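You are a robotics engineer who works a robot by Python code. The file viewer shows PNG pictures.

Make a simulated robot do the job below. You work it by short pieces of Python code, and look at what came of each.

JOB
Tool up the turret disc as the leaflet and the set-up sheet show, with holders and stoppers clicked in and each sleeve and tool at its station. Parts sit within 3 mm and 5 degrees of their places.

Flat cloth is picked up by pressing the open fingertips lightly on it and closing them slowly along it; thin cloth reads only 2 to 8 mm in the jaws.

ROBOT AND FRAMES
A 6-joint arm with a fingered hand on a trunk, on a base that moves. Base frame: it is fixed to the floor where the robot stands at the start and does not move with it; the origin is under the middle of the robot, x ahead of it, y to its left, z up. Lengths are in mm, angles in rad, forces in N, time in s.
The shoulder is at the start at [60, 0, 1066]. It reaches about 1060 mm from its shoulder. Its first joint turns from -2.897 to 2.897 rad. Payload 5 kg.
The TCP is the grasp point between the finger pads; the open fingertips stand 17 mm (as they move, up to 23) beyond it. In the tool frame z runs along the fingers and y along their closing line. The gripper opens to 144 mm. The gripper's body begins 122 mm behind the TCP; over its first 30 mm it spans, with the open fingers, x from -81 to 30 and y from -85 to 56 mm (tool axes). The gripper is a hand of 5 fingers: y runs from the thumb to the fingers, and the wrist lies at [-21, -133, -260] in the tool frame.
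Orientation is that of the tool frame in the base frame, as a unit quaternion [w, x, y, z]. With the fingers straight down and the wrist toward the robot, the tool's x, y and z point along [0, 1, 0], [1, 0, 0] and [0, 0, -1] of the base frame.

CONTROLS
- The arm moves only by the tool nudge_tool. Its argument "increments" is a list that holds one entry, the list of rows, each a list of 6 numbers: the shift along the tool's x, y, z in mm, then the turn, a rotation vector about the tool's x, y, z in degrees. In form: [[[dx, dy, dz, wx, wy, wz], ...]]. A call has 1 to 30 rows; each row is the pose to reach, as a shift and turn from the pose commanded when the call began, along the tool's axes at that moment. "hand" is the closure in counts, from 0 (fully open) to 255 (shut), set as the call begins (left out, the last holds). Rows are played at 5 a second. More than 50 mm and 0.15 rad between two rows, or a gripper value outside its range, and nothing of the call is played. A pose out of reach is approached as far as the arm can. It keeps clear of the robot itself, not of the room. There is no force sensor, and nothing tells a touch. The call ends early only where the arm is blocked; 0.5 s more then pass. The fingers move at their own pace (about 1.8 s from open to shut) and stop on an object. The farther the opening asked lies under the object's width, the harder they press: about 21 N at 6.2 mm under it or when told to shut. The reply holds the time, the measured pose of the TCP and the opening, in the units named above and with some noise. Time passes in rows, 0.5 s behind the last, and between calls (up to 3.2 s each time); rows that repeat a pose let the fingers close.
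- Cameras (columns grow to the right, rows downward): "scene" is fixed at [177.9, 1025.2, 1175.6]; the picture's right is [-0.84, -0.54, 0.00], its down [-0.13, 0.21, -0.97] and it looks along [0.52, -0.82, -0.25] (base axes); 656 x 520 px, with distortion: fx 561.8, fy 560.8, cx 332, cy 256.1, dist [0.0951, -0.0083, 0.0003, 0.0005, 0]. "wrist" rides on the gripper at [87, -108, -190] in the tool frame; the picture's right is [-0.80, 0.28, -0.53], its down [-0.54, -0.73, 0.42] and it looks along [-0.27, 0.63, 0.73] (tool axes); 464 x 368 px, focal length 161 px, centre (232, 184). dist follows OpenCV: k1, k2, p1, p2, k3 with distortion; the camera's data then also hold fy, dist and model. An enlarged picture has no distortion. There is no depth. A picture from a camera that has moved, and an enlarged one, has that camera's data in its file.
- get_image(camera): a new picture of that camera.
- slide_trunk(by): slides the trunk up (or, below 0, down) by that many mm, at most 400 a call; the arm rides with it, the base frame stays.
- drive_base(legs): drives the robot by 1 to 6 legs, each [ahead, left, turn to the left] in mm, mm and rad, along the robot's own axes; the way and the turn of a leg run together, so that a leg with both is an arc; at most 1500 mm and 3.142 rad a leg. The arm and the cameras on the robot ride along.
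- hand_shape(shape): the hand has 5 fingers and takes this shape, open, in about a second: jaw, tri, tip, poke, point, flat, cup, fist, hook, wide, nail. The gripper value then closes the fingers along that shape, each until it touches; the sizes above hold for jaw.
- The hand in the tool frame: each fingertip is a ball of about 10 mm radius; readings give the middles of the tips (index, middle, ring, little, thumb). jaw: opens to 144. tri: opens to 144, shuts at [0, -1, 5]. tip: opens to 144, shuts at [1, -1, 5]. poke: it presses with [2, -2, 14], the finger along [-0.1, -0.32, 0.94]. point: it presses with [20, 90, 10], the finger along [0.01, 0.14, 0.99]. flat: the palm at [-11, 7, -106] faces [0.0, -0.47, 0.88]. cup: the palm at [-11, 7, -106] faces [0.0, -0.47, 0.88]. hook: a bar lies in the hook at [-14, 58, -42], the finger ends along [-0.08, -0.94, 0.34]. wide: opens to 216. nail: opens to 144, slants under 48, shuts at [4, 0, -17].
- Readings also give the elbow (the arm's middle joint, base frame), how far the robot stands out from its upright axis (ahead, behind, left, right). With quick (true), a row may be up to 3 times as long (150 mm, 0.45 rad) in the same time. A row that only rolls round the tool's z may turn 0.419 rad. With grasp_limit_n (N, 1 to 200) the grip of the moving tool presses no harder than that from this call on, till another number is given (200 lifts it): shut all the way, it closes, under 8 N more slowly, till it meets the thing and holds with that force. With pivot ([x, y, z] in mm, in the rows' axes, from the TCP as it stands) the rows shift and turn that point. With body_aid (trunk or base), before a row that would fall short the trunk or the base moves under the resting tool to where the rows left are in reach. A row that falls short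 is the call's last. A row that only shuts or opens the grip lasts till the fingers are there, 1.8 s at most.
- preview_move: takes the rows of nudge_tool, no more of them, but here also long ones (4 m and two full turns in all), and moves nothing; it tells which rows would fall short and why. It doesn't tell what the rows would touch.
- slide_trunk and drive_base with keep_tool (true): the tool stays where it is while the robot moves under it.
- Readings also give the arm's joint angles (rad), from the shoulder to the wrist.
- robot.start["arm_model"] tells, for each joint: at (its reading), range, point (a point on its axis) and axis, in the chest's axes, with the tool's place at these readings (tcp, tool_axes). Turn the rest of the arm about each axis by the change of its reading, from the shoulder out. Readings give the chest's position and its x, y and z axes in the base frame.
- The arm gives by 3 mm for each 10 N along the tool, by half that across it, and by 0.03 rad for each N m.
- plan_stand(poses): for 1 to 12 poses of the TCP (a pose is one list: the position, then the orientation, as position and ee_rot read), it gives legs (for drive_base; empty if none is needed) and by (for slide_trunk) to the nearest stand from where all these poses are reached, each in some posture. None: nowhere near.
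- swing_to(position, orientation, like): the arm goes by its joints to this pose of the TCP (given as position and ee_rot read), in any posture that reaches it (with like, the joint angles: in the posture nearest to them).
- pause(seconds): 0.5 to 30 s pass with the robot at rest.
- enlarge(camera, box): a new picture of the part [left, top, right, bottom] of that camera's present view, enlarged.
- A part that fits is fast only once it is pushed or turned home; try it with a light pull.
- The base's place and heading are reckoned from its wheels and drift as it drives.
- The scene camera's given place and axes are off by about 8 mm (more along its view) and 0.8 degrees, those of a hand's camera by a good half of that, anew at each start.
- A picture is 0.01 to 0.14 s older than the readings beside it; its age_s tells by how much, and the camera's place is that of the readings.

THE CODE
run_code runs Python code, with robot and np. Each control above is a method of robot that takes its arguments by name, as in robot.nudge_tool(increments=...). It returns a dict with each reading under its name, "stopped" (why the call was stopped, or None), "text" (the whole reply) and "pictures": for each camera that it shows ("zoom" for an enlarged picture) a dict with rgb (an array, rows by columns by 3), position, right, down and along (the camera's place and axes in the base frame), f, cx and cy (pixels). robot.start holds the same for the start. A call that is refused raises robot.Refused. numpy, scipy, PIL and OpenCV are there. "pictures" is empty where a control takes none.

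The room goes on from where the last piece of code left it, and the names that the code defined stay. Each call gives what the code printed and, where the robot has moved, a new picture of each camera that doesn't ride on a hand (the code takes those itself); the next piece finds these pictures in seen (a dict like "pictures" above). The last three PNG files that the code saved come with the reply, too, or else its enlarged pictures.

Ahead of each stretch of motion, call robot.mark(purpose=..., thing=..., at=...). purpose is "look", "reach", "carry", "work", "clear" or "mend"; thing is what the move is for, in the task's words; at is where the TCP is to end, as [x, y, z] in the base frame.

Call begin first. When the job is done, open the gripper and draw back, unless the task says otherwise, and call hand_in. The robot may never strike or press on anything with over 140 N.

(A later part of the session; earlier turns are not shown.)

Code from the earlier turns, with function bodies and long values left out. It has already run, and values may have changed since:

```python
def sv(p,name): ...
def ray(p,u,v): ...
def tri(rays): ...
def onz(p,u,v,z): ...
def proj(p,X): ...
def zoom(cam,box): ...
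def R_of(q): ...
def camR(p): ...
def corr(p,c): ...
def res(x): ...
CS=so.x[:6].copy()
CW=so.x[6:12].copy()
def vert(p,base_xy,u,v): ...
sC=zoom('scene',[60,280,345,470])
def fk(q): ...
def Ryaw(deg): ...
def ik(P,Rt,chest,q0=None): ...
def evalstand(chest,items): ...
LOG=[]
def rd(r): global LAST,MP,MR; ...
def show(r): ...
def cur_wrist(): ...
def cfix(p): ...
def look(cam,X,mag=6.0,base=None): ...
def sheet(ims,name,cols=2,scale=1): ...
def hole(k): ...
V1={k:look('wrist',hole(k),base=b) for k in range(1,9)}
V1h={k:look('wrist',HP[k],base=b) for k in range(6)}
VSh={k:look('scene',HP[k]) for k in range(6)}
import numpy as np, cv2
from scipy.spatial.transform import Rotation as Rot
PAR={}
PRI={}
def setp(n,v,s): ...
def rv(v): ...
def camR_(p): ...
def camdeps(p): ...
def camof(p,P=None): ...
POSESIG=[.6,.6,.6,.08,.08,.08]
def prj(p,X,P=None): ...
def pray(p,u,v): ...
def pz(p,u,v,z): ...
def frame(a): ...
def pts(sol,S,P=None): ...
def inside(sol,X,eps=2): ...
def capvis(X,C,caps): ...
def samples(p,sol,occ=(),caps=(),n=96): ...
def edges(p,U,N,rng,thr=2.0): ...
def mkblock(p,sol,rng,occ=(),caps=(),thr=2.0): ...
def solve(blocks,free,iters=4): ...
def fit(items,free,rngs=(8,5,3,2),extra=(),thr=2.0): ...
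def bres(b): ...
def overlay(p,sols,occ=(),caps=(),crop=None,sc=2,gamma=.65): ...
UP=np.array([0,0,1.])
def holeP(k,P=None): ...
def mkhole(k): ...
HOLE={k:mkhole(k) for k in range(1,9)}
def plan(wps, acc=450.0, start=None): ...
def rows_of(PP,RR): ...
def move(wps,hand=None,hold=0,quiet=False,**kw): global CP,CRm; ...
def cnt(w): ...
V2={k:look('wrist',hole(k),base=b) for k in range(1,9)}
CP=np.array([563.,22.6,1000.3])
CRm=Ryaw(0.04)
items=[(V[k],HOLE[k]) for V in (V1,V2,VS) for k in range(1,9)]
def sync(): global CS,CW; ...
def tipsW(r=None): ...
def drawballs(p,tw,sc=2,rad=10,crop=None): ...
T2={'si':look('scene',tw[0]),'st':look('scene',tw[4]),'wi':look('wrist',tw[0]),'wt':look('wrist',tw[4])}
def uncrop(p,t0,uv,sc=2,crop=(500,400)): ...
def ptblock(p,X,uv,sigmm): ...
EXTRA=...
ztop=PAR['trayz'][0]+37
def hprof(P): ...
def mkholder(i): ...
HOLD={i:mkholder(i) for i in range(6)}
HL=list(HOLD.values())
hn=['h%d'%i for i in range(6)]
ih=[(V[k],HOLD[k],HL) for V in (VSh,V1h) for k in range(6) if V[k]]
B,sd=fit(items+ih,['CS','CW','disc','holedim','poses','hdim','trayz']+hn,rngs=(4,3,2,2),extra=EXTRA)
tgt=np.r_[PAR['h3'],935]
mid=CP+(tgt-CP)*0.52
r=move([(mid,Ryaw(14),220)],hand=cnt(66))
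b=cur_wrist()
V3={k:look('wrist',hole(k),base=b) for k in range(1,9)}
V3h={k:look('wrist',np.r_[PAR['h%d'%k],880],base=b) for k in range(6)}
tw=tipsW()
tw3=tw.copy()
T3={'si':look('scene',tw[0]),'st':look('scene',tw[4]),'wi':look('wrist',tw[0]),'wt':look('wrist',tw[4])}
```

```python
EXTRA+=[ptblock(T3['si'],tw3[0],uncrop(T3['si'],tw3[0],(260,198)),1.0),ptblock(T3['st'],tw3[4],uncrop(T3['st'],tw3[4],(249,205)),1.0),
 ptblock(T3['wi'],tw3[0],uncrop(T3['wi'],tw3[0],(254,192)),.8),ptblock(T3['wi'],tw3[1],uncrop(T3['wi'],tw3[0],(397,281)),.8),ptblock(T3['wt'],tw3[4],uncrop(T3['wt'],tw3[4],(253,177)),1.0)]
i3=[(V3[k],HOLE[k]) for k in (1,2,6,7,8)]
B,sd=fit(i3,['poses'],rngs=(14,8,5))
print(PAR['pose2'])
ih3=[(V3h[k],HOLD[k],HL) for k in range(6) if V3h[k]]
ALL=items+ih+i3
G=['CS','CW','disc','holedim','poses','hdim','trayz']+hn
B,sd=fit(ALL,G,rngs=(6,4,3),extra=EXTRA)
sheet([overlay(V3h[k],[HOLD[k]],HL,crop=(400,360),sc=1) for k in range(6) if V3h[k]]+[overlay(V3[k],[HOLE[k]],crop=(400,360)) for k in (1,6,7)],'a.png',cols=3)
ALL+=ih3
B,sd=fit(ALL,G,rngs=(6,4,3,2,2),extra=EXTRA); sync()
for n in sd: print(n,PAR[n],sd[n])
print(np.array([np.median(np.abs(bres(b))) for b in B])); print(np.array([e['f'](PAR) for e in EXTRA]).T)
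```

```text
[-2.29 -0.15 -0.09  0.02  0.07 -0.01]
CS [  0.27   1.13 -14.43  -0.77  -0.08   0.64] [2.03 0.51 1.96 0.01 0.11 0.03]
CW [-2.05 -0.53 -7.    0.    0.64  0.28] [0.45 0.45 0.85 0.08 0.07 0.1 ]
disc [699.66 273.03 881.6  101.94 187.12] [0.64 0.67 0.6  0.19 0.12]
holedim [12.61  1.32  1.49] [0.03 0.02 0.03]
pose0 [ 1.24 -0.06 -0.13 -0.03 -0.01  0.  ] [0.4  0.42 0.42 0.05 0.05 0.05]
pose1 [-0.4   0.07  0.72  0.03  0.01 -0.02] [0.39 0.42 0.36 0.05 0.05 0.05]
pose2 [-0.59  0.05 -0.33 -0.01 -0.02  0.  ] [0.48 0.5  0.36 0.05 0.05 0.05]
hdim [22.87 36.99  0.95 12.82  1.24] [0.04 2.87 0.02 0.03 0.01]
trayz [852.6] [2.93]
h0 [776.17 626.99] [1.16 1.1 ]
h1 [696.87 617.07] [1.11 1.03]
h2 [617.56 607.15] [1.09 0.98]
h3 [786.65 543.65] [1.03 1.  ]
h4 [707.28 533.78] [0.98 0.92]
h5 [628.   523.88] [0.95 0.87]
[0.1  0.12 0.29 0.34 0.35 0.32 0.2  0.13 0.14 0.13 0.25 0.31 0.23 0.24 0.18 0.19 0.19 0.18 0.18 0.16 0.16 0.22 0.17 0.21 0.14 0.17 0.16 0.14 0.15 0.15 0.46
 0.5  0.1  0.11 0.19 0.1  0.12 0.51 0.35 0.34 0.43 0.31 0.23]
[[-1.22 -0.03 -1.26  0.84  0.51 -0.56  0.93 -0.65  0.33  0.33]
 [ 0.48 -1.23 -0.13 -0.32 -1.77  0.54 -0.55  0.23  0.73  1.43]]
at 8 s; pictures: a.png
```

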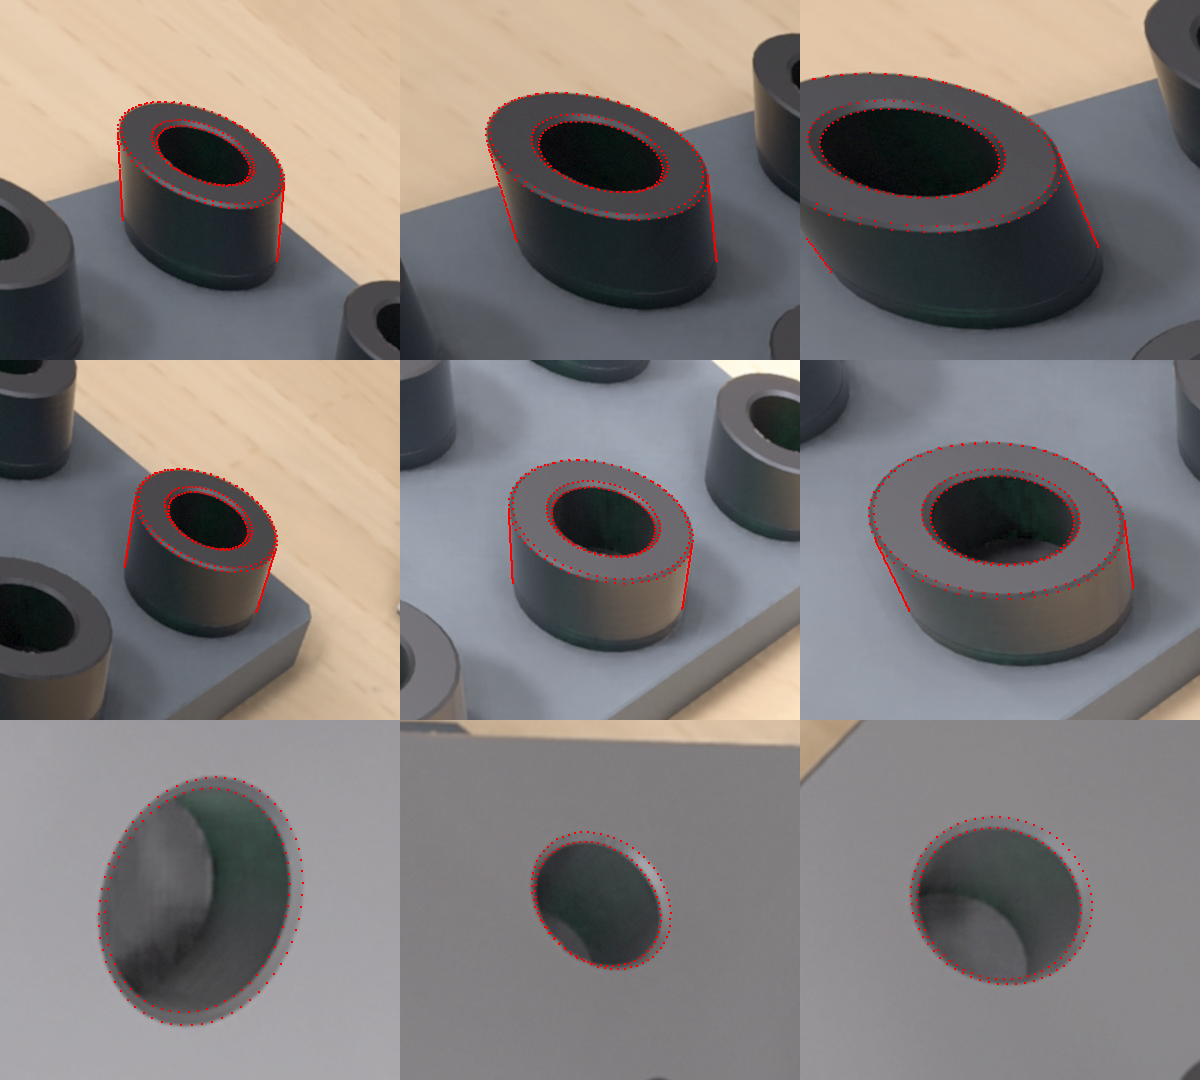

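```python
CAMLOG={}
def wr():
    b=cur_wrist(); b['cam']='wrist'; b['pose']=len(LOG)-1; CAMLOG[len(LOG)-1]=b; return b
wr()
for i,V in ((0,V1),(1,V2)): CAMLOG[i]=V[1]
def mount():
    ts=[];Rs=[]
    for i,p in CAMLOG.items():
        Rt=R_of(LOG[i]['ee_rot']); ts.append(Rt.T@(np.array(p['position'])-LOG[i]['position'])); Rs.append(Rt.T@camR_(p))
    return np.mean(ts,0),Rot.from_matrix(np.array(Rs)).mean().as_matrix(),np.array(ts)
print(mount())
BIAS=np.array([0.5,0.5,-0.8])
h=PAR['h3']; 
r=move([(np.r_[h,935]-BIAS,Ryaw(32),220,30),(np.r_[h,881]-BIAS,None,70)],hand=cnt(58)); show(r)
b=wr(); sv(b,'a.png')
tw=tipsW(); X=np.r_[h,880]
G1={'s':look('scene',X),'w':look('wrist',X)}
sheet([drawballs(G1['s'],tw[[0,1,4]],sc=1),overlay(G1['s'],[HOLD[3]],sc=1),drawballs(G1['w'],tw[[0,1,4]],sc=1),overlay(G1['w'],[HOLD[3]],sc=1)],'b.png')
```

```text
(array([  88.35, -108.89, -189.33]), array([[-0.8 , -0.54, -0.27],
       [ 0.29, -0.73,  0.63],
       [-0.53,  0.42,  0.73]]), array([[  87.7 , -109.4 , -190.34],
       [  89.27, -109.33, -188.63],
       [  88.07, -107.93, -189.03]]))
t 11.6 rows 13 cmd [786.15 543.15 881.8 ] meas-cmd [ 1.35  0.35 -0.3 ] rot [-0.19  0.37  0.  ] w 58.7 chest z 950.2
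t 11.6 stop None pos [787.5, 543.5, 881.5] rot [-0.002, 0.485, 0.875, -0.003] w 58.7 tips [11.9, 39.1, 6.2] [-13.5, 39.2, 4.8] [-0.5, -40.6, 4.0] q [-0.449, 0.401, 0.0, 1.552, -0.035, 0.642, -0.365] chest [113.9, 209.6, 950.2]
at 12 s; pictures: scene, a.png, b.png
```

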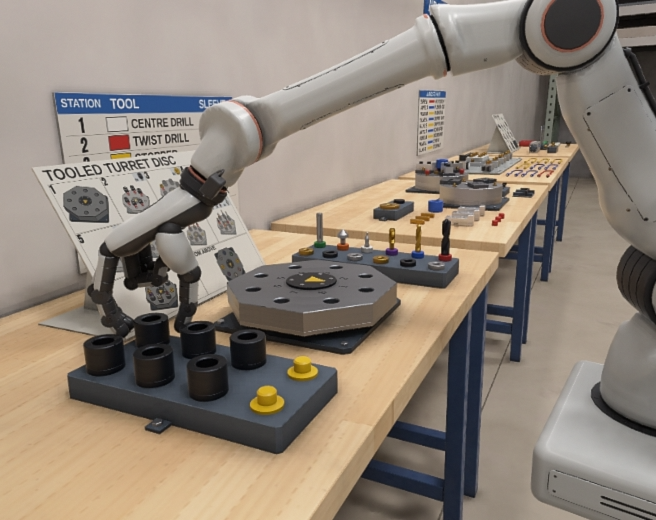

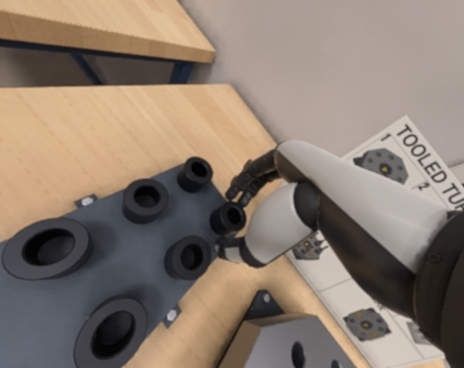

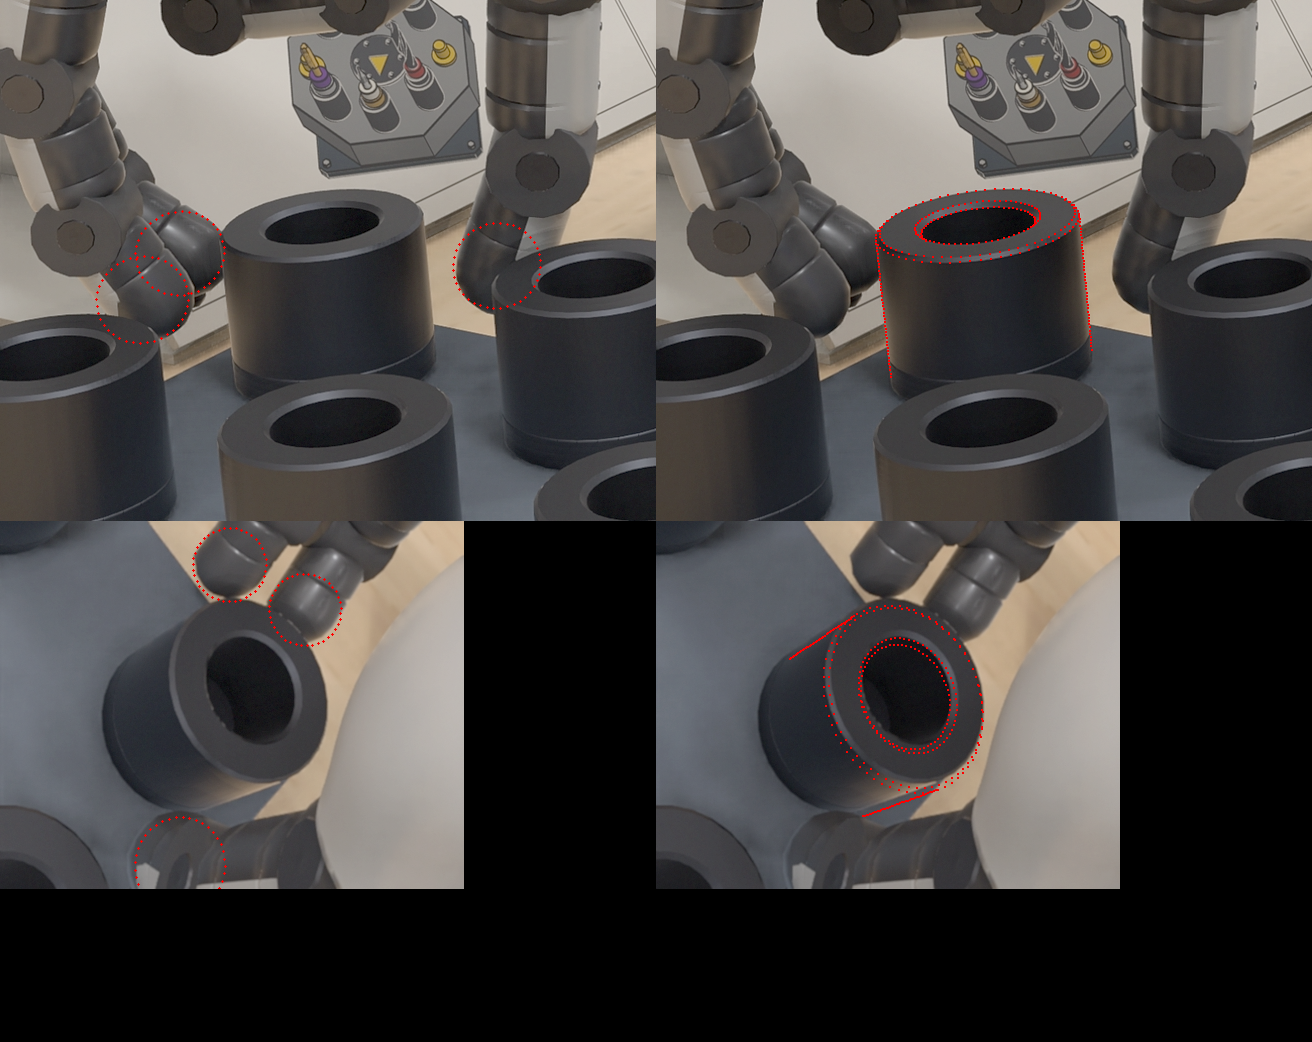

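```python
MT=np.array([87.3,-108.2,-189.8]); MRo=mount()[1]
def toolpose(p,P=None):
    P=PAR if P is None else P
    n='pose%d'%p['pose']
    if n not in PAR: setp(n,np.zeros(6),POSESIG)
    d=P.get(n,PAR[n]); Rc=rv(np.radians(d[3:]))@camR_(p); C=np.array(p['position'])+d[:3]; Rt=Rc@MRo.T
    return C-Rt@MT,Rt
POSESIG=[.9,.9,.7,.1,.1,.1]
for n in PRI:
    if n.startswith('pose'): PRI[n]=(np.zeros(6),np.array(POSESIG))
def handcaps(p):
    T,Rt=toolpose(p); tp=np.array(LOG[p['pose']]['fingertips']); caps=[]; Wf=lambda x:T+Rt@np.array(x,float)
    for k in (0,1):
        t=tp[k]
        if t[2]<-40: continue
        a=t+[0,13,-19]; bq=np.array([t[0],max(t[1]+14,50),-50]); caps+=[(Wf(t),Wf(a),12.5),(Wf(a),Wf(bq),14),(Wf(bq),Wf([t[0],45,-95]),14)]
    t=tp[4]; a=t+[1,-11,-22]; caps+=[(Wf(t),Wf(a),13),(Wf(a),Wf([8,-48,-58]),15),(Wf([8,-46,-70]),Wf([10,-38,-100]),24)]
    return caps
V4h={k:look('wrist',np.r_[PAR['h%d'%k],880],base=b) for k in range(6)}
V4={k:look('wrist',holeP(k),base=b) for k in (6,7)}
caps=handcaps(G1['w'])
i4=[(V4h[k],HOLD[k],HL,caps) for k in range(6) if V4h[k]]+[(V4[k],HOLE[k]) for k in V4 if V4[k]]
B,sd=fit(i4,['poses'],rngs=(14,8,5))
ALL+=i4
B,sd=fit(ALL,G,rngs=(5,3,2,2),extra=EXTRA); sync()
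for n in sd: print(n,PAR[n],sd[n])
print(np.array([np.median(np.abs(bres(b))) for b in B])); print(np.array([e['f'](PAR) for e in EXTRA]).T)
T,Rt=toolpose(G1['w']); print('tool',T,T-CP,np.degrees(Rot.from_matrix(Rt@CRm.T).as_rotvec()),'holder in tool',Rt.T@(np.r_[PAR['h3'],875.5]-T))
sheet([overlay(V4h[k],[HOLD[k]],HL,caps,sc=1) for k in range(6) if V4h[k]],'a.png',cols=3)
```

```text
CS [ -0.48   1.07 -15.96  -0.78  -0.05   0.65] [1.64 0.49 1.55 0.01 0.09 0.03]
CW [-2.24 -0.56 -7.63 -0.01  0.67  0.29] [0.43 0.44 0.76 0.07 0.06 0.08]
disc [699.87 273.41 881.58 102.08 187.08] [0.63 0.66 0.62 0.17 0.1 ]
holedim [12.63  1.32  1.48] [0.03 0.02 0.03]
pose0 [ 1.53 -0.1   0.09 -0.01  0.01 -0.  ] [0.53 0.58 0.45 0.05 0.06 0.05]
pose1 [-0.24  0.08  0.76  0.04  0.01 -0.03] [0.52 0.58 0.37 0.05 0.05 0.05]
pose2 [-0.16  0.45 -0.38  0.   -0.03 -0.01] [0.43 0.45 0.35 0.05 0.05 0.05]
pose3 [-1.04 -0.61 -0.25 -0.03 -0.04  0.02] [0.7  0.71 0.37 0.05 0.05 0.05]
hdim [22.9  36.98  0.89 12.87  1.22] [0.04 2.87 0.01 0.02 0.01]
trayz [852.58] [2.93]
h0 [776.71 627.77] [0.97 0.85]
h1 [697.28 617.88] [0.91 0.8 ]
h2 [617.86 607.97] [0.87 0.78]
h3 [787.15 544.32] [0.89 0.77]
h4 [707.64 534.5 ] [0.82 0.73]
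h5 [628.26 524.62] [0.78 0.71]
[0.09 0.13 0.31 0.35 0.34 0.33 0.21 0.14 0.13 0.13 0.25 0.31 0.24 0.25 0.19 0.2  0.18 0.18 0.18 0.16 0.16 0.22 0.17 0.2  0.15 0.17 0.14 0.14 0.17 0.15 0.5
 0.53 0.1  0.11 0.2  0.1  0.12 0.52 0.4  0.34 0.46 0.33 0.22 0.39 0.31 0.34 0.38 0.25 0.31 0.17]
[[-1.17 -0.2  -1.22  0.85  0.67 -0.1   1.26 -0.6   0.32  0.47]
 [ 0.58 -1.15 -0.16 -0.37 -2.03  0.59 -0.52  0.18  0.64  1.19]]
tool [785.58 543.93 881.38] [-0.57  0.78 -0.42] [0.02 0.27 0.02] holder in tool [-0.52  1.55  5.87]
at 12 s; pictures: a.png
```

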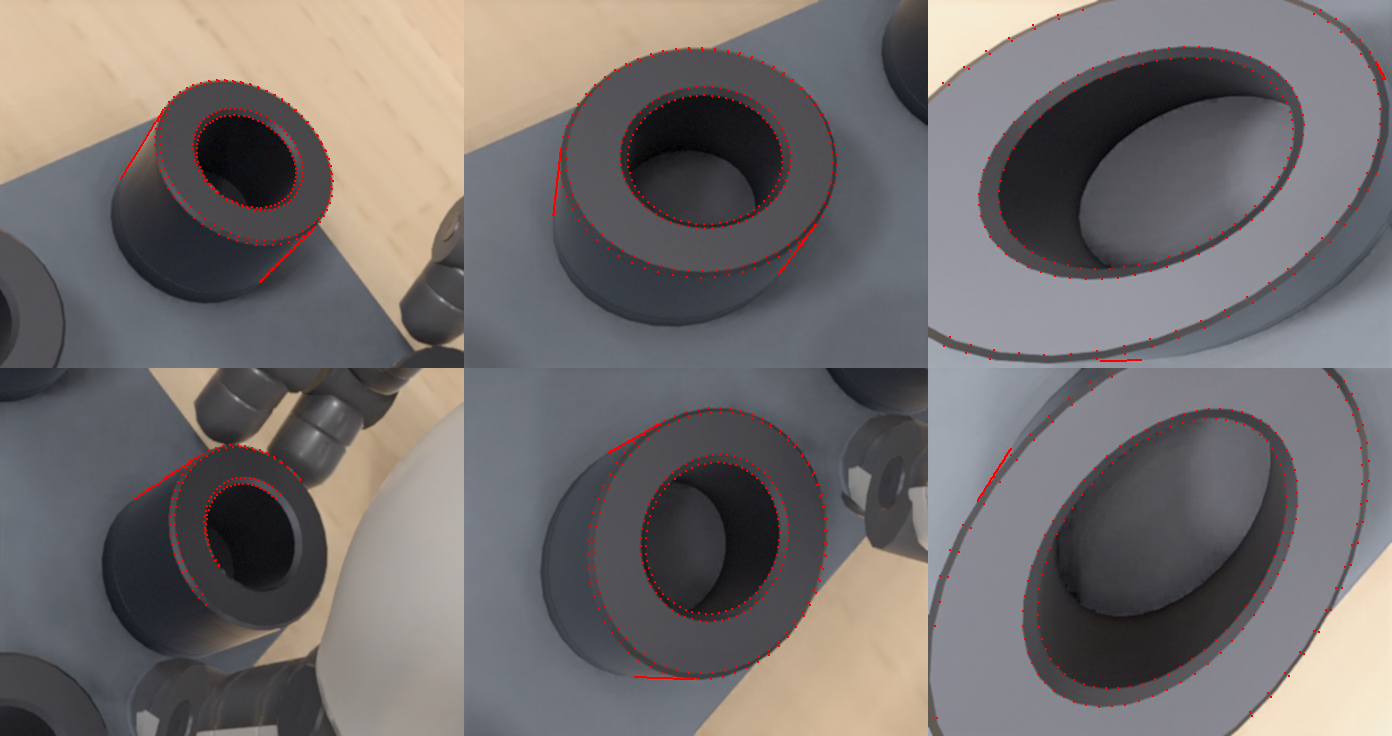

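```python
def handcaps(p):
    T,Rt=toolpose(p); tp=np.array(LOG[p['pose']]['fingertips']); caps=[]; Wf=lambda x:T+Rt@np.array(x,float)
    for k in (0,1):
        t=tp[k]
        if t[2]<-40: continue
        a=t+[0,13,-19]; bq=np.array([t[0],max(t[1]+14,50),-50]); caps+=[(Wf(t),Wf(a),11.5),(Wf(a),Wf(bq),13),(Wf(bq),Wf([t[0],45,-95]),13)]
    t=tp[4]; a=t+[1,-11,-22]; caps+=[(Wf(t),Wf(a),12),(Wf(a),Wf([4,-50,-58]),14),(Wf([2,-48,-70]),Wf([2,-42,-100]),19)]
    return caps
r=move([],hand=cnt(33)); show(r)
b=wr(); tw=tipsW(); X=np.r_[PAR['h3'],880]
G2={'s':look('scene',X),'w':look('wrist',X)}
sheet([drawballs(G2['s'],tw[[0,1,4]],sc=1),overlay(G2['s'],[HOLD[3]],sc=1),drawballs(G2['w'],tw[[0,1,4]],sc=1),overlay(G2['w'],[HOLD[3]],caps=handcaps(G2['w']),sc=1)],'b.png')
```

```text
t 12.9 rows 1 cmd [786.15 543.15 881.8 ] meas-cmd [ 1.15 -0.05 -0.6 ] rot [-0.19  0.37  0.  ] w 39.0 chest z 950.1
t 12.9 stop None pos [787.3, 543.1, 881.2] rot [-0.002, 0.485, 0.875, -0.003] w 39.0 tips [13.0, 30.3, 4.8] [-12.5, 28.8, 4.8] [-0.2, -29.3, 4.4] q [-0.447, 0.401, 0.0, 1.553, -0.031, 0.642, -0.367] chest [114.0, 209.7, 950.1]
at 13 s; pictures: scene, b.png
```

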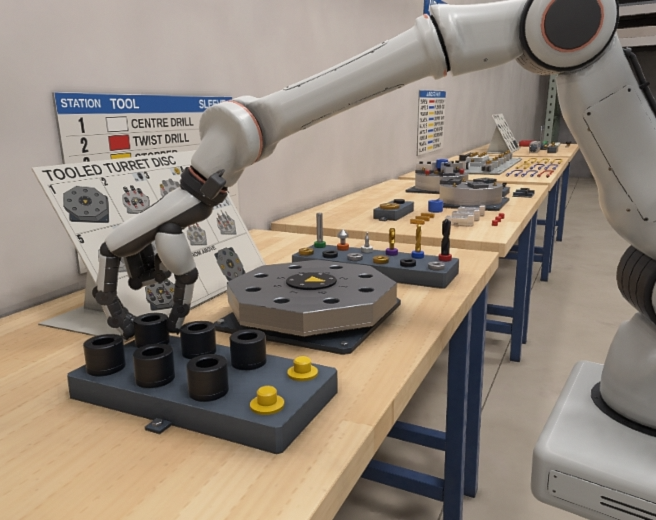

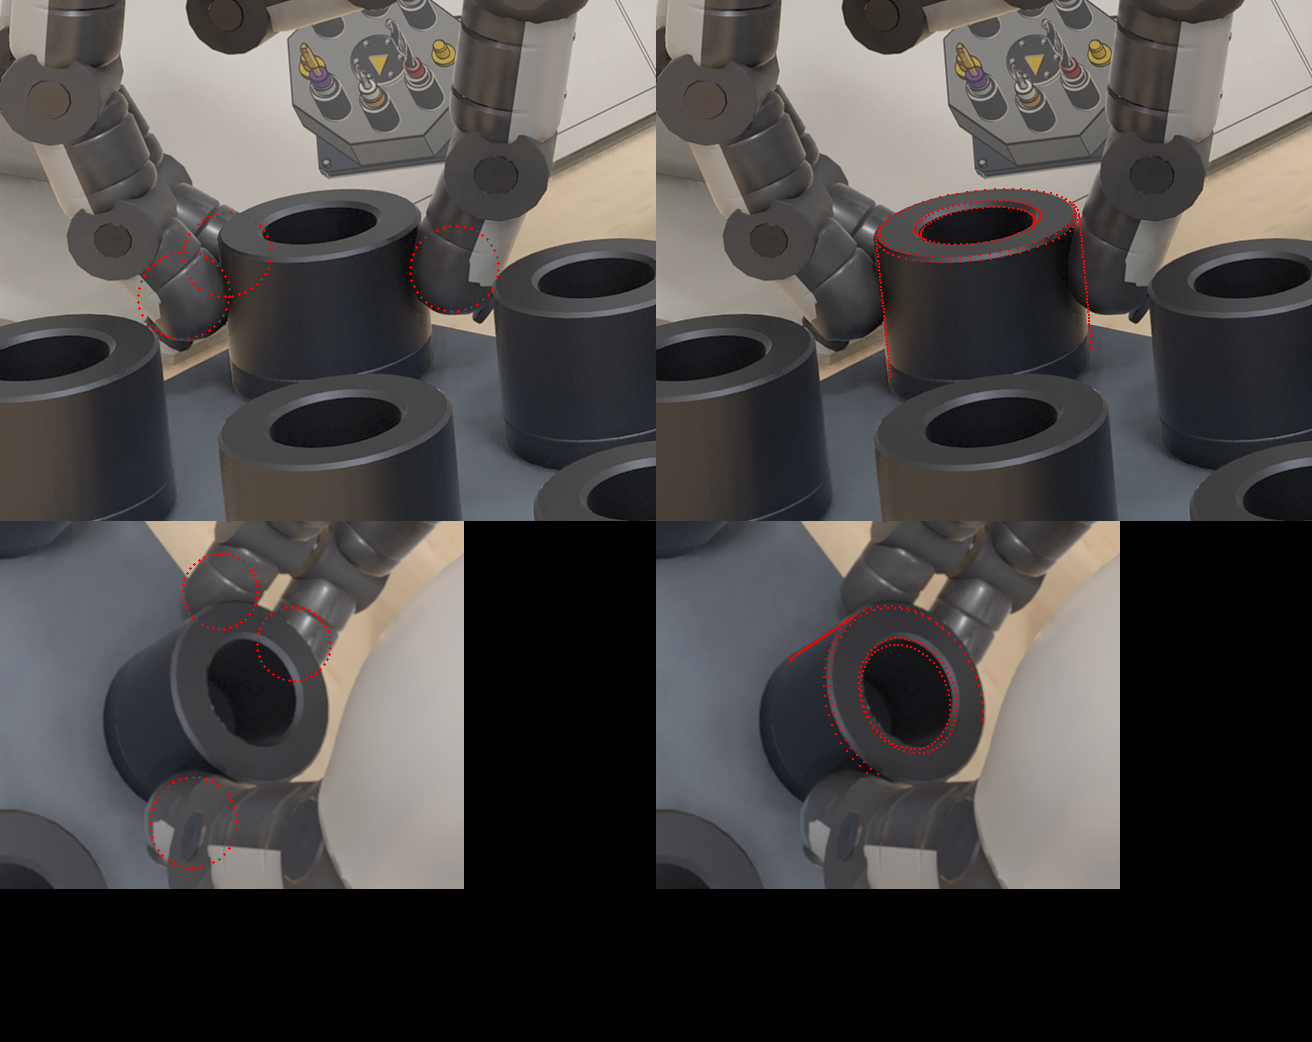

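```python
H4=holeP(4)
robot.mark(purpose='carry',thing='holder to station 4',at=[float(H4[0]),float(H4[1]),910.])
p0=CP.copy()
r=move([(p0+[0,0,32],None,70,0),(np.r_[p0[:2],962],None,150,35),(np.r_[H4[:2]+[-1,-0.5],962],Ryaw(20),220,10),(np.r_[H4[:2]+[-1,-0.5],948],None,80)]); show(r)
b=wr(); sv(b,'a.png')
X=H4+[0,0,25]
A1={'s':look('scene',X),'w':look('wrist',H4+[0,0,20]),'w2':look('wrist',H4+[0,0,55])}
A1h={k:look('wrist',holeP(k),base=b) for k in range(1,9)}
sheet([A1['s'],A1['w'],A1['w2']],'b.png')
```

```text
t 17.1 rows 15 cmd [779.4  210.18 948.  ] meas-cmd [-0.9   2.32  0.5 ] rot [-0.16 -0.03 -0.05] w 38.0 chest z 951.3
t 17.1 stop None pos [778.5, 212.5, 948.5] rot [0.001, 0.574, 0.819, -0.001] w 38.0 tips [13.1, 29.3, 5.5] [-12.5, 29.5, 5.2] [0.4, -30.3, 3.2] q [0.126, 0.141, 0.0, 1.735, 0.208, 0.838, -0.939] chest [113.9, 208.6, 951.3]
at 17 s; pictures: scene, a.png, b.png
```

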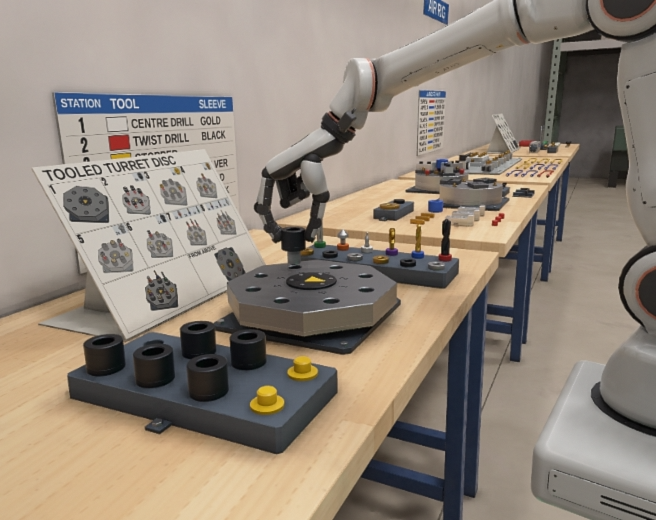

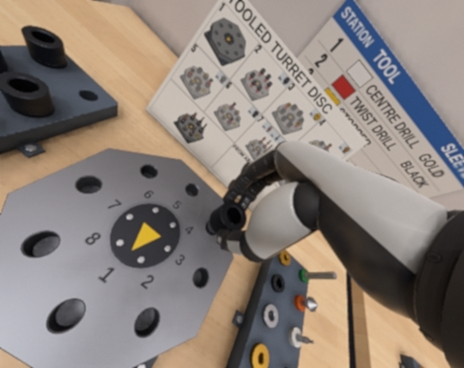

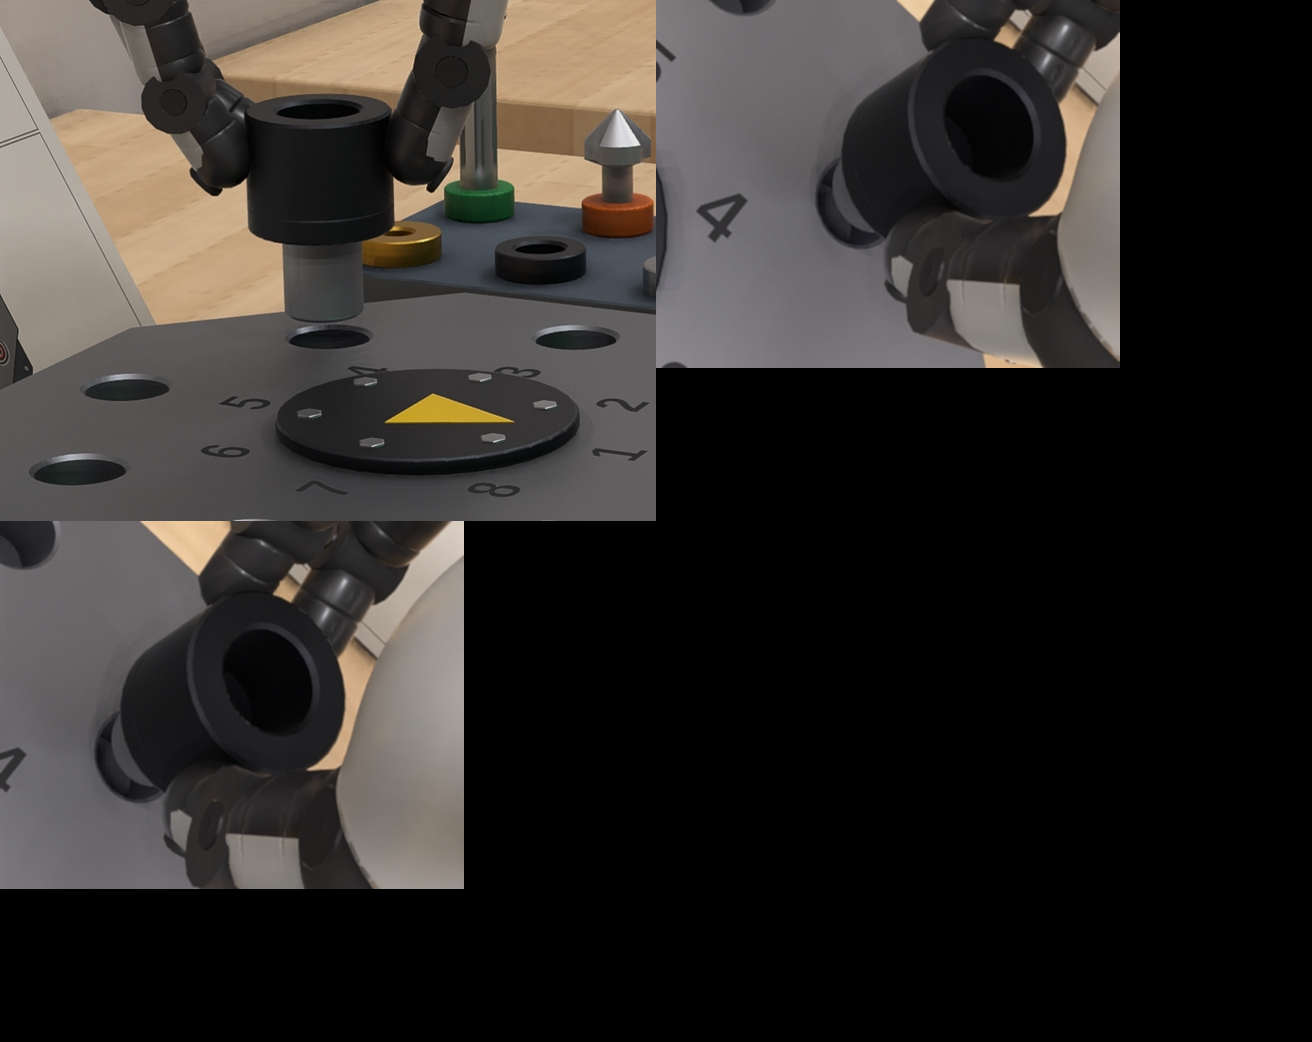

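```python
def axis_of(t): return rv(np.radians([t[0],t[1],0]))@UP
def mkheld(prof,dims,circ,sil,n='held'):
    return dict(deps=[n]+dims,fn=lambda P:(P[n][:3],axis_of(P[n][3:]),prof(P)),circ=circ,sil=sil)
caps=handcaps(A1['w'])
i5=[(A1h[k],HOLE[k],(),caps) for k in (1,2,3,5,6,7,8) if A1h[k]]
B,sd=fit(i5,['poses'],rngs=(16,10,5))
ALL+=i5
B,sd=fit(ALL,G,rngs=(4,3,2,2),extra=EXTRA); sync()
for n in sd: print(n,PAR[n],sd[n])
T,Rt=toolpose(A1['w']); print('tool',T,T-CP,np.degrees(Rot.from_matrix(Rt@CRm.T).as_rotvec()))
setp('held',np.r_[T+Rt@np.array([-.3,1.2,28.8]),0,0],[5,5,5,5,5])
HH=mkheld(hprof,['hdim','hshank'],[1,2,4,5,6,7,8,9],[(2,3),(5,6)])
it=[(A1[k],HH,(),caps) for k in A1]
B,sd=fit(it,['held'],rngs=(10,6,4)); B,sd=fit(it,['held','hshank','hdim'],rngs=(8,5,3,2,2))
for n in sd: print(n,PAR[n],sd[n])
sheet([overlay(A1['s'],[HH,HOLE[4]],[HH],caps,crop=(640,640)),overlay(A1['w'],[HH,HOLE[4]],[HH],caps,crop=(640,640))],'a.png')
```

```text
CS [ -0.64   1.08 -16.1   -0.78  -0.04   0.65] [1.62 0.49 1.52 0.01 0.09 0.02]
CW [-2.22 -0.62 -7.72 -0.01  0.65  0.31] [0.43 0.43 0.72 0.07 0.06 0.08]
disc [699.94 273.36 881.52 102.09 187.08] [0.6  0.61 0.61 0.17 0.09]
holedim [12.67  1.29  1.51] [0.02 0.01 0.03]
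pose0 [ 1.59 -0.22  0.01 -0.03  0.01 -0.  ] [0.52 0.55 0.43 0.05 0.05 0.05]
pose1 [-0.2  -0.01  0.68  0.01  0.01 -0.03] [0.5  0.55 0.35 0.05 0.05 0.05]
pose2 [-0.08  0.4  -0.46 -0.02 -0.04 -0.01] [0.4  0.41 0.31 0.05 0.05 0.05]
pose3 [-0.91 -0.62 -0.37 -0.04 -0.06  0.02] [0.67 0.66 0.34 0.05 0.05 0.05]
pose5 [-0.31  0.24  0.41  0.09  0.05 -0.  ] [0.42 0.46 0.31 0.05 0.05 0.05]
hdim [22.9  36.98  0.9  12.88  1.22] [0.04 2.87 0.01 0.02 0.01]
trayz [852.53] [2.93]
h0 [776.84 627.8 ] [0.93 0.81]
h1 [697.4  617.91] [0.87 0.77]
h2 [617.96 608.01] [0.84 0.75]
h3 [787.27 544.33] [0.84 0.73]
h4 [707.75 534.52] [0.78 0.69]
h5 [628.34 524.64] [0.74 0.68]
tool [778.71 211.85 947.82] [-0.69  1.68 -0.18] [-0.11 -0.06  0.01]
held [781.01 212.12 917.58  -0.73  -0.63] [0.04 0.04 0.07 0.07 0.07]
hshank [12.5  27.97  1.03] [0.05 0.16 0.18]
hdim [22.75 37.26 -0.02 12.73  0.03] [0.03 0.08 0.04 0.03 0.04]
at 17 s; pictures: a.png
```

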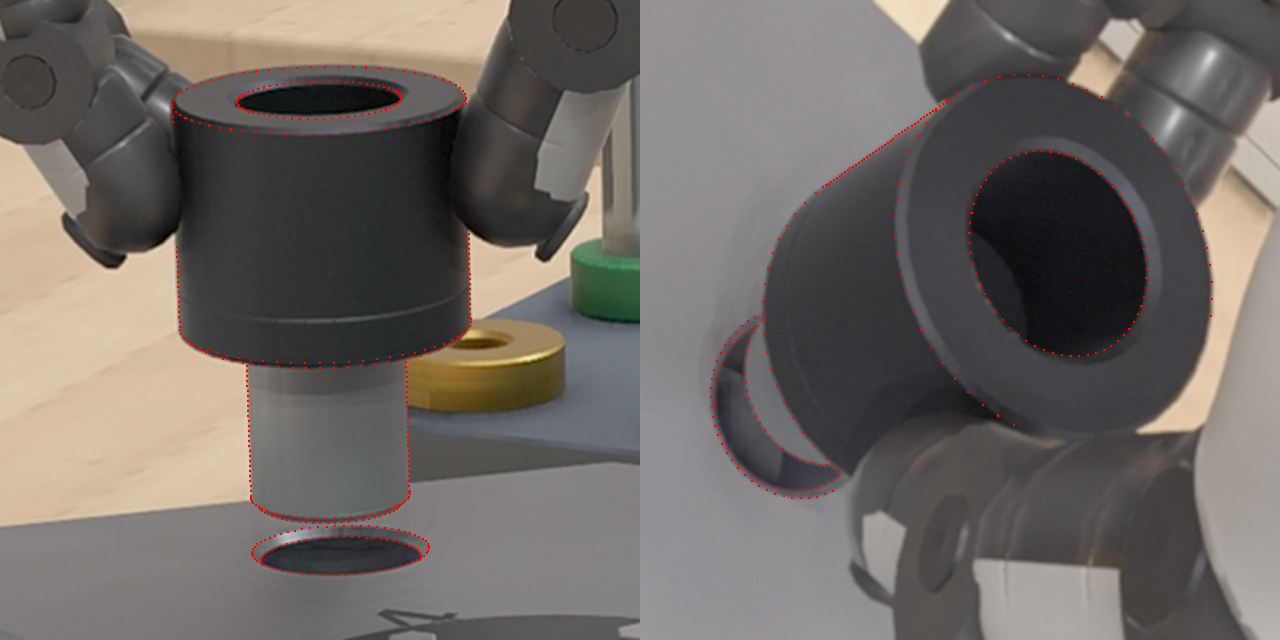

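```python
def fix(n,v,s): PAR[n]=np.array(v,float); PRI[n]=(PAR[n].copy(),np.array(s,float)*np.ones(len(v)))
topz=852.53+36.98
fix('hdim',[22.9,38.2,0.9,12.88,1.22],[.05,1,.01,.02,.01])
B,sd=fit(it,['held'],rngs=(3,2)); B,sd=fit(it,['held','hshank','hdim'],rngs=(2,2,2))
for n in sd: print(n,PAR[n],sd[n])
PAR['trayz'][0]=topz-PAR['hdim'][1]; print('tray by holder',PAR['trayz'])
setp('tb',np.r_[PAR['h3'],852.],[1,1,5]); setp('tbd',[13.5,0.],[2,1])
TB=dict(deps=['tb','tbd'],fn=lambda P:(P['tb'],UP,[(P['tbd'][0],-30),(P['tbd'][0],0),(30,0),(30,-30)]),circ=[1],sil=[])
q1=look('wrist',PAR['tb']); q2=look('scene',PAR['tb'])
B,sd=fit([(q1,TB,HL[:3]+HL[4:]),(q2,TB,HL[:3]+HL[4:])],['tb','tbd'],rngs=(8,5,3,2)); print(PAR['tb'],PAR['tbd'],sd)
sheet([overlay(A1['s'],[HH,HOLE[4]],[HH],caps,crop=(640,640)),overlay(A1['w'],[HH,HOLE[4]],[HH],caps,crop=(640,640)),overlay(q1,[TB],crop=(640,400)),overlay(q2,[TB],crop=(640,400))],'a.png')
O=PAR['held'][:3];a=axis_of(PAR['held'][3:]); tip=O-a*PAR['hshank'][1]; print('tip-hole',tip-holeP(4),'axis',a,'in tool',Rt.T@(O-T),Rt.T@a)
```

```text
held [781.15 212.02 917.48  -0.59  -0.23] [0.04 0.04 0.07 0.06 0.06]
hshank [12.49 27.94  1.06] [0.05 0.15 0.17]
hdim [22.89 37.96  0.9  12.87  1.22] [0.02 0.07 0.01 0.02 0.01]
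tray by holder [851.55]
[787.3  544.33 850.48] [13.34  0.  ] {'tb': array([0.06, 0.06, 0.06]), 'tbd': array([0.04, 1.  ])}
tip-hole [0.79 1.12 8.02] axis [-0.    0.01  1.  ] in tool [-0.61  2.34 30.35] [ 0.01  0.   -1.  ]
at 17 s; pictures: a.png
```

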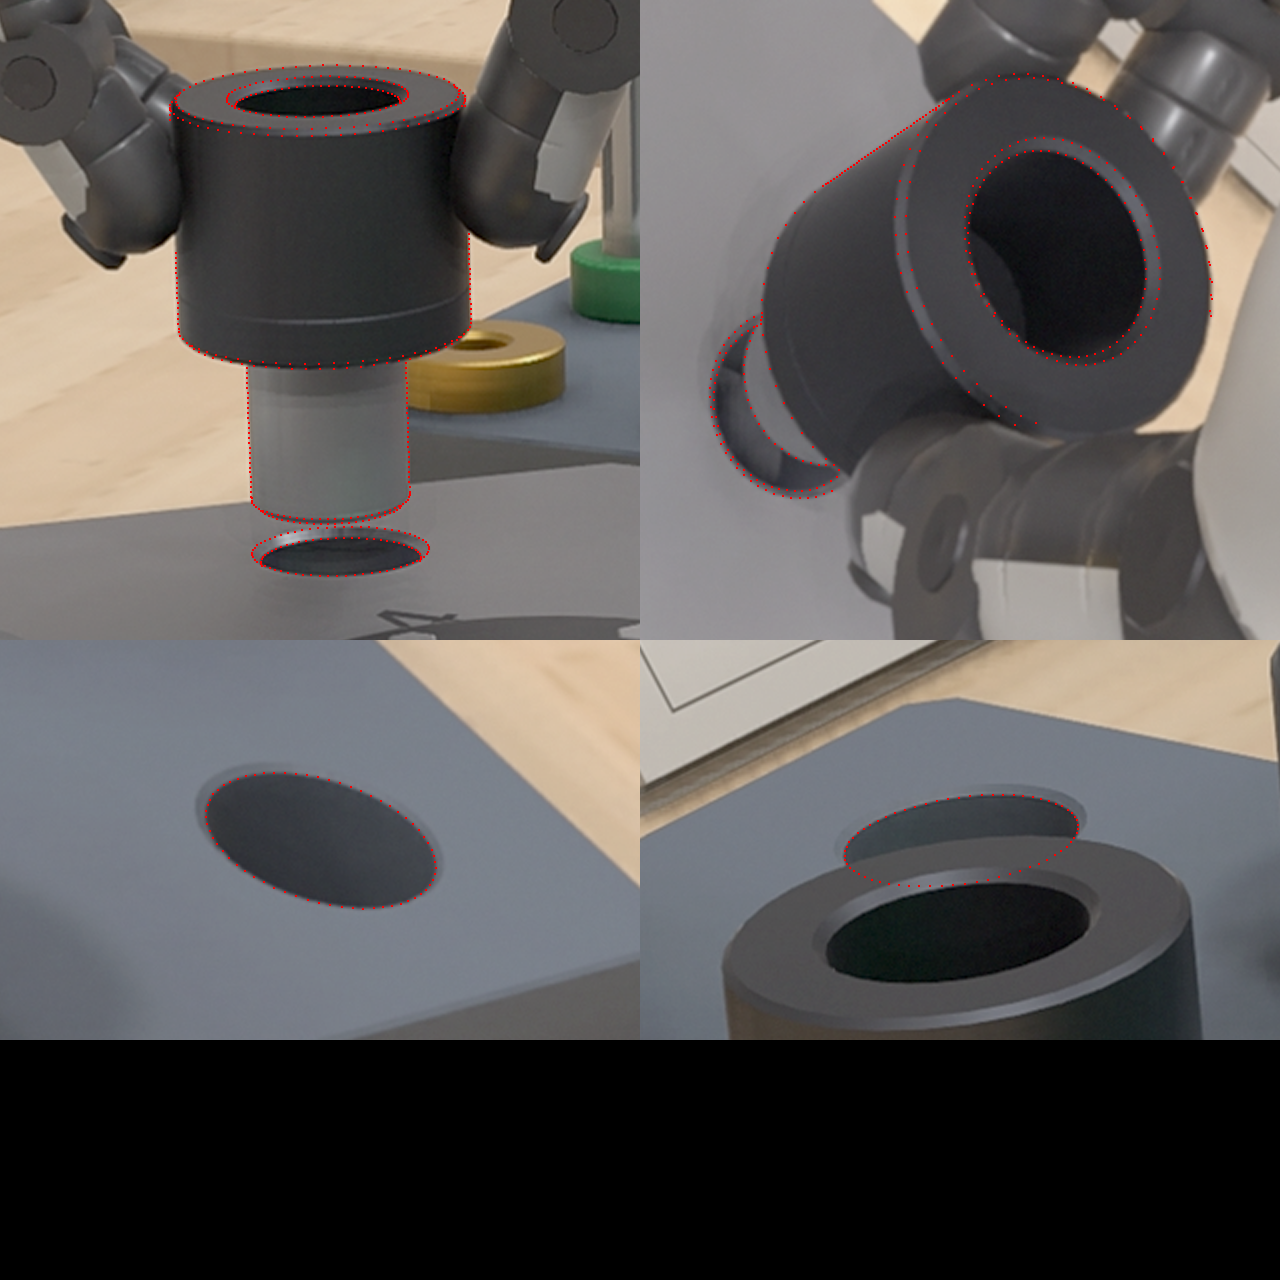

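```python
def align(tip,a,target,k=1.0):
    """commanded pose that puts the part's tip at target with its axis upright"""
    ax=np.cross(a,UP); Rf=rv(ax*k); Tt=CP+(T-CP)
    Pn=target+Rf@(Tt-tip)-(T-CP); return Pn,Rf@CRm
P1,R1=align(tip,a,holeP(4)+[0,0,3])
print(P1-CP)
L=PAR['hshank'][1]
r=move([(P1,R1,25,1.5),(P1-[0,0,7],None,20),(P1-[0,0,3+L+1],None,40)]); show(r)
def measure_holder(k,init,plot=True,holes=None):
    global T,Rt,caps
    b=wr(); H=holeP(k)
    V={'s':look('scene',init+[0,0,12]),'w':look('wrist',init+[0,0,15],base=b)}
    caps=handcaps(V['w']); hs=[j for j in (holes or range(1,9)) if j!=k and j not in FILLED]
    occ=list(PLACED.values())
    iv=[(look('wrist',holeP(j),base=b),HOLE[j],occ,caps) for j in hs]+[(look('wrist',PAR['s%d'%j][:3]+[0,0,30],base=b),PLACED[j],occ,caps) for j in PLACED if j!=k]
    B,sd=fit(iv,['poses'],rngs=(14,8,4,2)); q=np.median(np.abs(np.concatenate([bres(x) for x in B])))
    T,Rt=toolpose(V['w']); caps=handcaps(V['w'])
    return V,q,iv
FILLED=set(); PLACED={}
V,q,iv=measure_holder(4,holeP(4))
print('tool',T,T-CP,np.degrees(Rot.from_matrix(Rt@CRm.T).as_rotvec()),q)
setp('held',np.r_[T+Rt@np.array([-.6,2.3,30.35]),0,0],[5,5,5,5,5])
HB=mkheld(hprof,['hdim','hshank'],[5,6,7,8,9],[(5,6)])
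B,sd=fit([(V[k],HB,(),caps) for k in V],['held'],rngs=(8,5,3,2)); print(PAR['held'][:3]-holeP(4),PAR['held'][3:],Rt.T@(PAR['held'][:3]-T))
sheet([overlay(V['s'],[HB],[],caps,crop=(640,640)),overlay(V['w'],[HB],[],caps,crop=(640,640))],'a.png')
```

```text
[-0.56 -1.72 -5.02]
t 18.8 rows 7 cmd [778.84 208.45 911.05] meas-cmd [0.06 0.05 0.95] rot [-0.4   0.05 -0.05] w 38.1 chest z 951.4
t 18.8 stop None pos [778.9, 208.5, 912.0] rot [-0.003, 0.574, 0.819, 0.0] w 38.1 tips [13.1, 29.3, 5.5] [-12.5, 29.5, 5.2] [0.4, -30.3, 3.2] q [0.134, 0.173, 0.0, 1.785, 0.286, 0.764, -0.986] chest [113.8, 208.7, 951.4]
tool [778.64 209.57 911.54] [-0.21  1.12  0.5 ] [-0.21  0.1   0.02] 0.18555294381842893
[-0.12 -0.03  0.29] [0.35 0.26] [ 0.12  2.05 29.73]
at 19 s; pictures: scene, a.png
```

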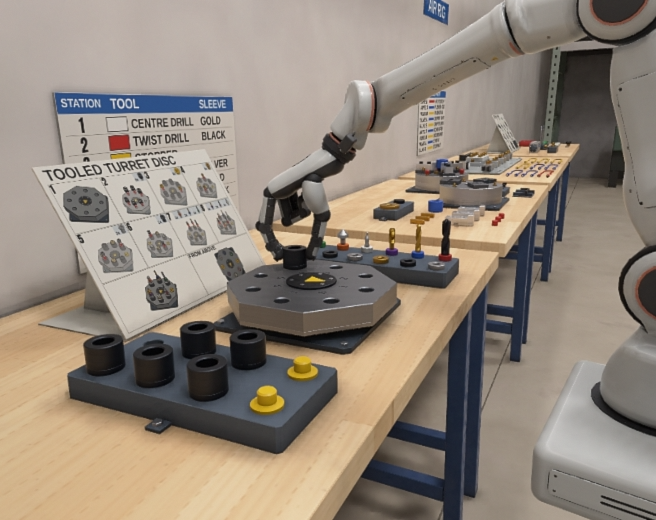

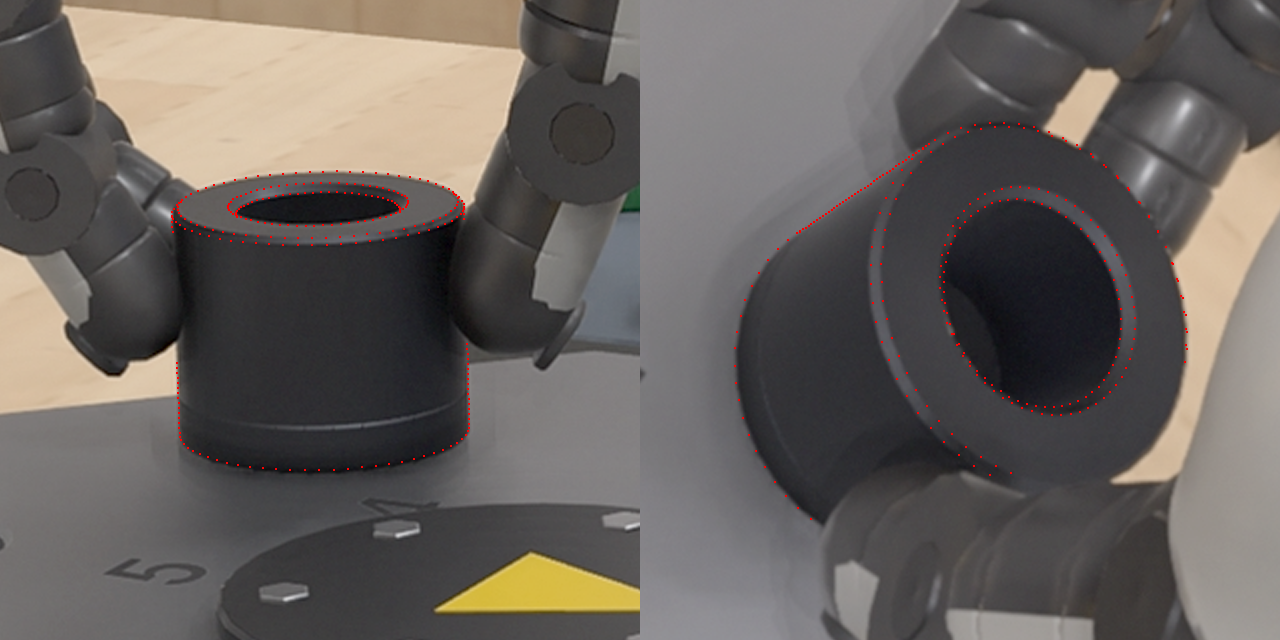

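```python
robot.mark(purpose='work',thing='click holder in at station 4',at=[float(x) for x in CP-[0,0,1]])
Pseat=CP.copy()
r=move([(CP-[0,0,8],None,20)]); show(r)
def held_report(k,sol=None):
    global V
    V,q,iv=measure_holder(k,holeP(k))
    print('tool',T,T-CP,np.degrees(Rot.from_matrix(Rt@CRm.T).as_rotvec()),q)
    setp('held',np.r_[holeP(k),0,0],[5,5,5,5,5])
    B,sd=fit([(V[j],HB,list(PLACED.values()),caps) for j in V],['held'],rngs=(10,6,3,2)); print('part-hole',PAR['held'][:3]-holeP(k),'tilt',PAR['held'][3:],'in tool',Rt.T@(PAR['held'][:3]-T))
    sheet([overlay(V['s'],[HB],[],caps,crop=(640,640)),overlay(V['w'],[HB],[],caps,crop=(640,640))],'a.png')
held_report(4)
```

```text
t 19.9 rows 3 cmd [778.84 208.45 903.05] meas-cmd [-0.24  1.05  7.15] rot [-0.27 -0.17  0.11] w 39.4 chest z 949.8
t 19.9 stop None pos [778.6, 209.5, 910.2] rot [-0.002, 0.573, 0.82, 0.002] w 39.4 tips [12.0, 28.1, 5.7] [-12.5, 27.7, 3.5] [0.4, -30.3, 3.2] q [0.133, 0.175, 0.0, 1.789, 0.297, 0.754, -0.993] chest [111.8, 208.6, 949.8]
tool [778.73 209.95 910.54] [-0.12  1.49  7.49] [-0.19 -0.21  0.02] 0.19494523377600165
part-hole [ 0.   -0.    0.01] tilt [-0.01  0.03] in tool [-0.17  1.81 29.02]
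at 20 s; pictures: scene, a.png
```

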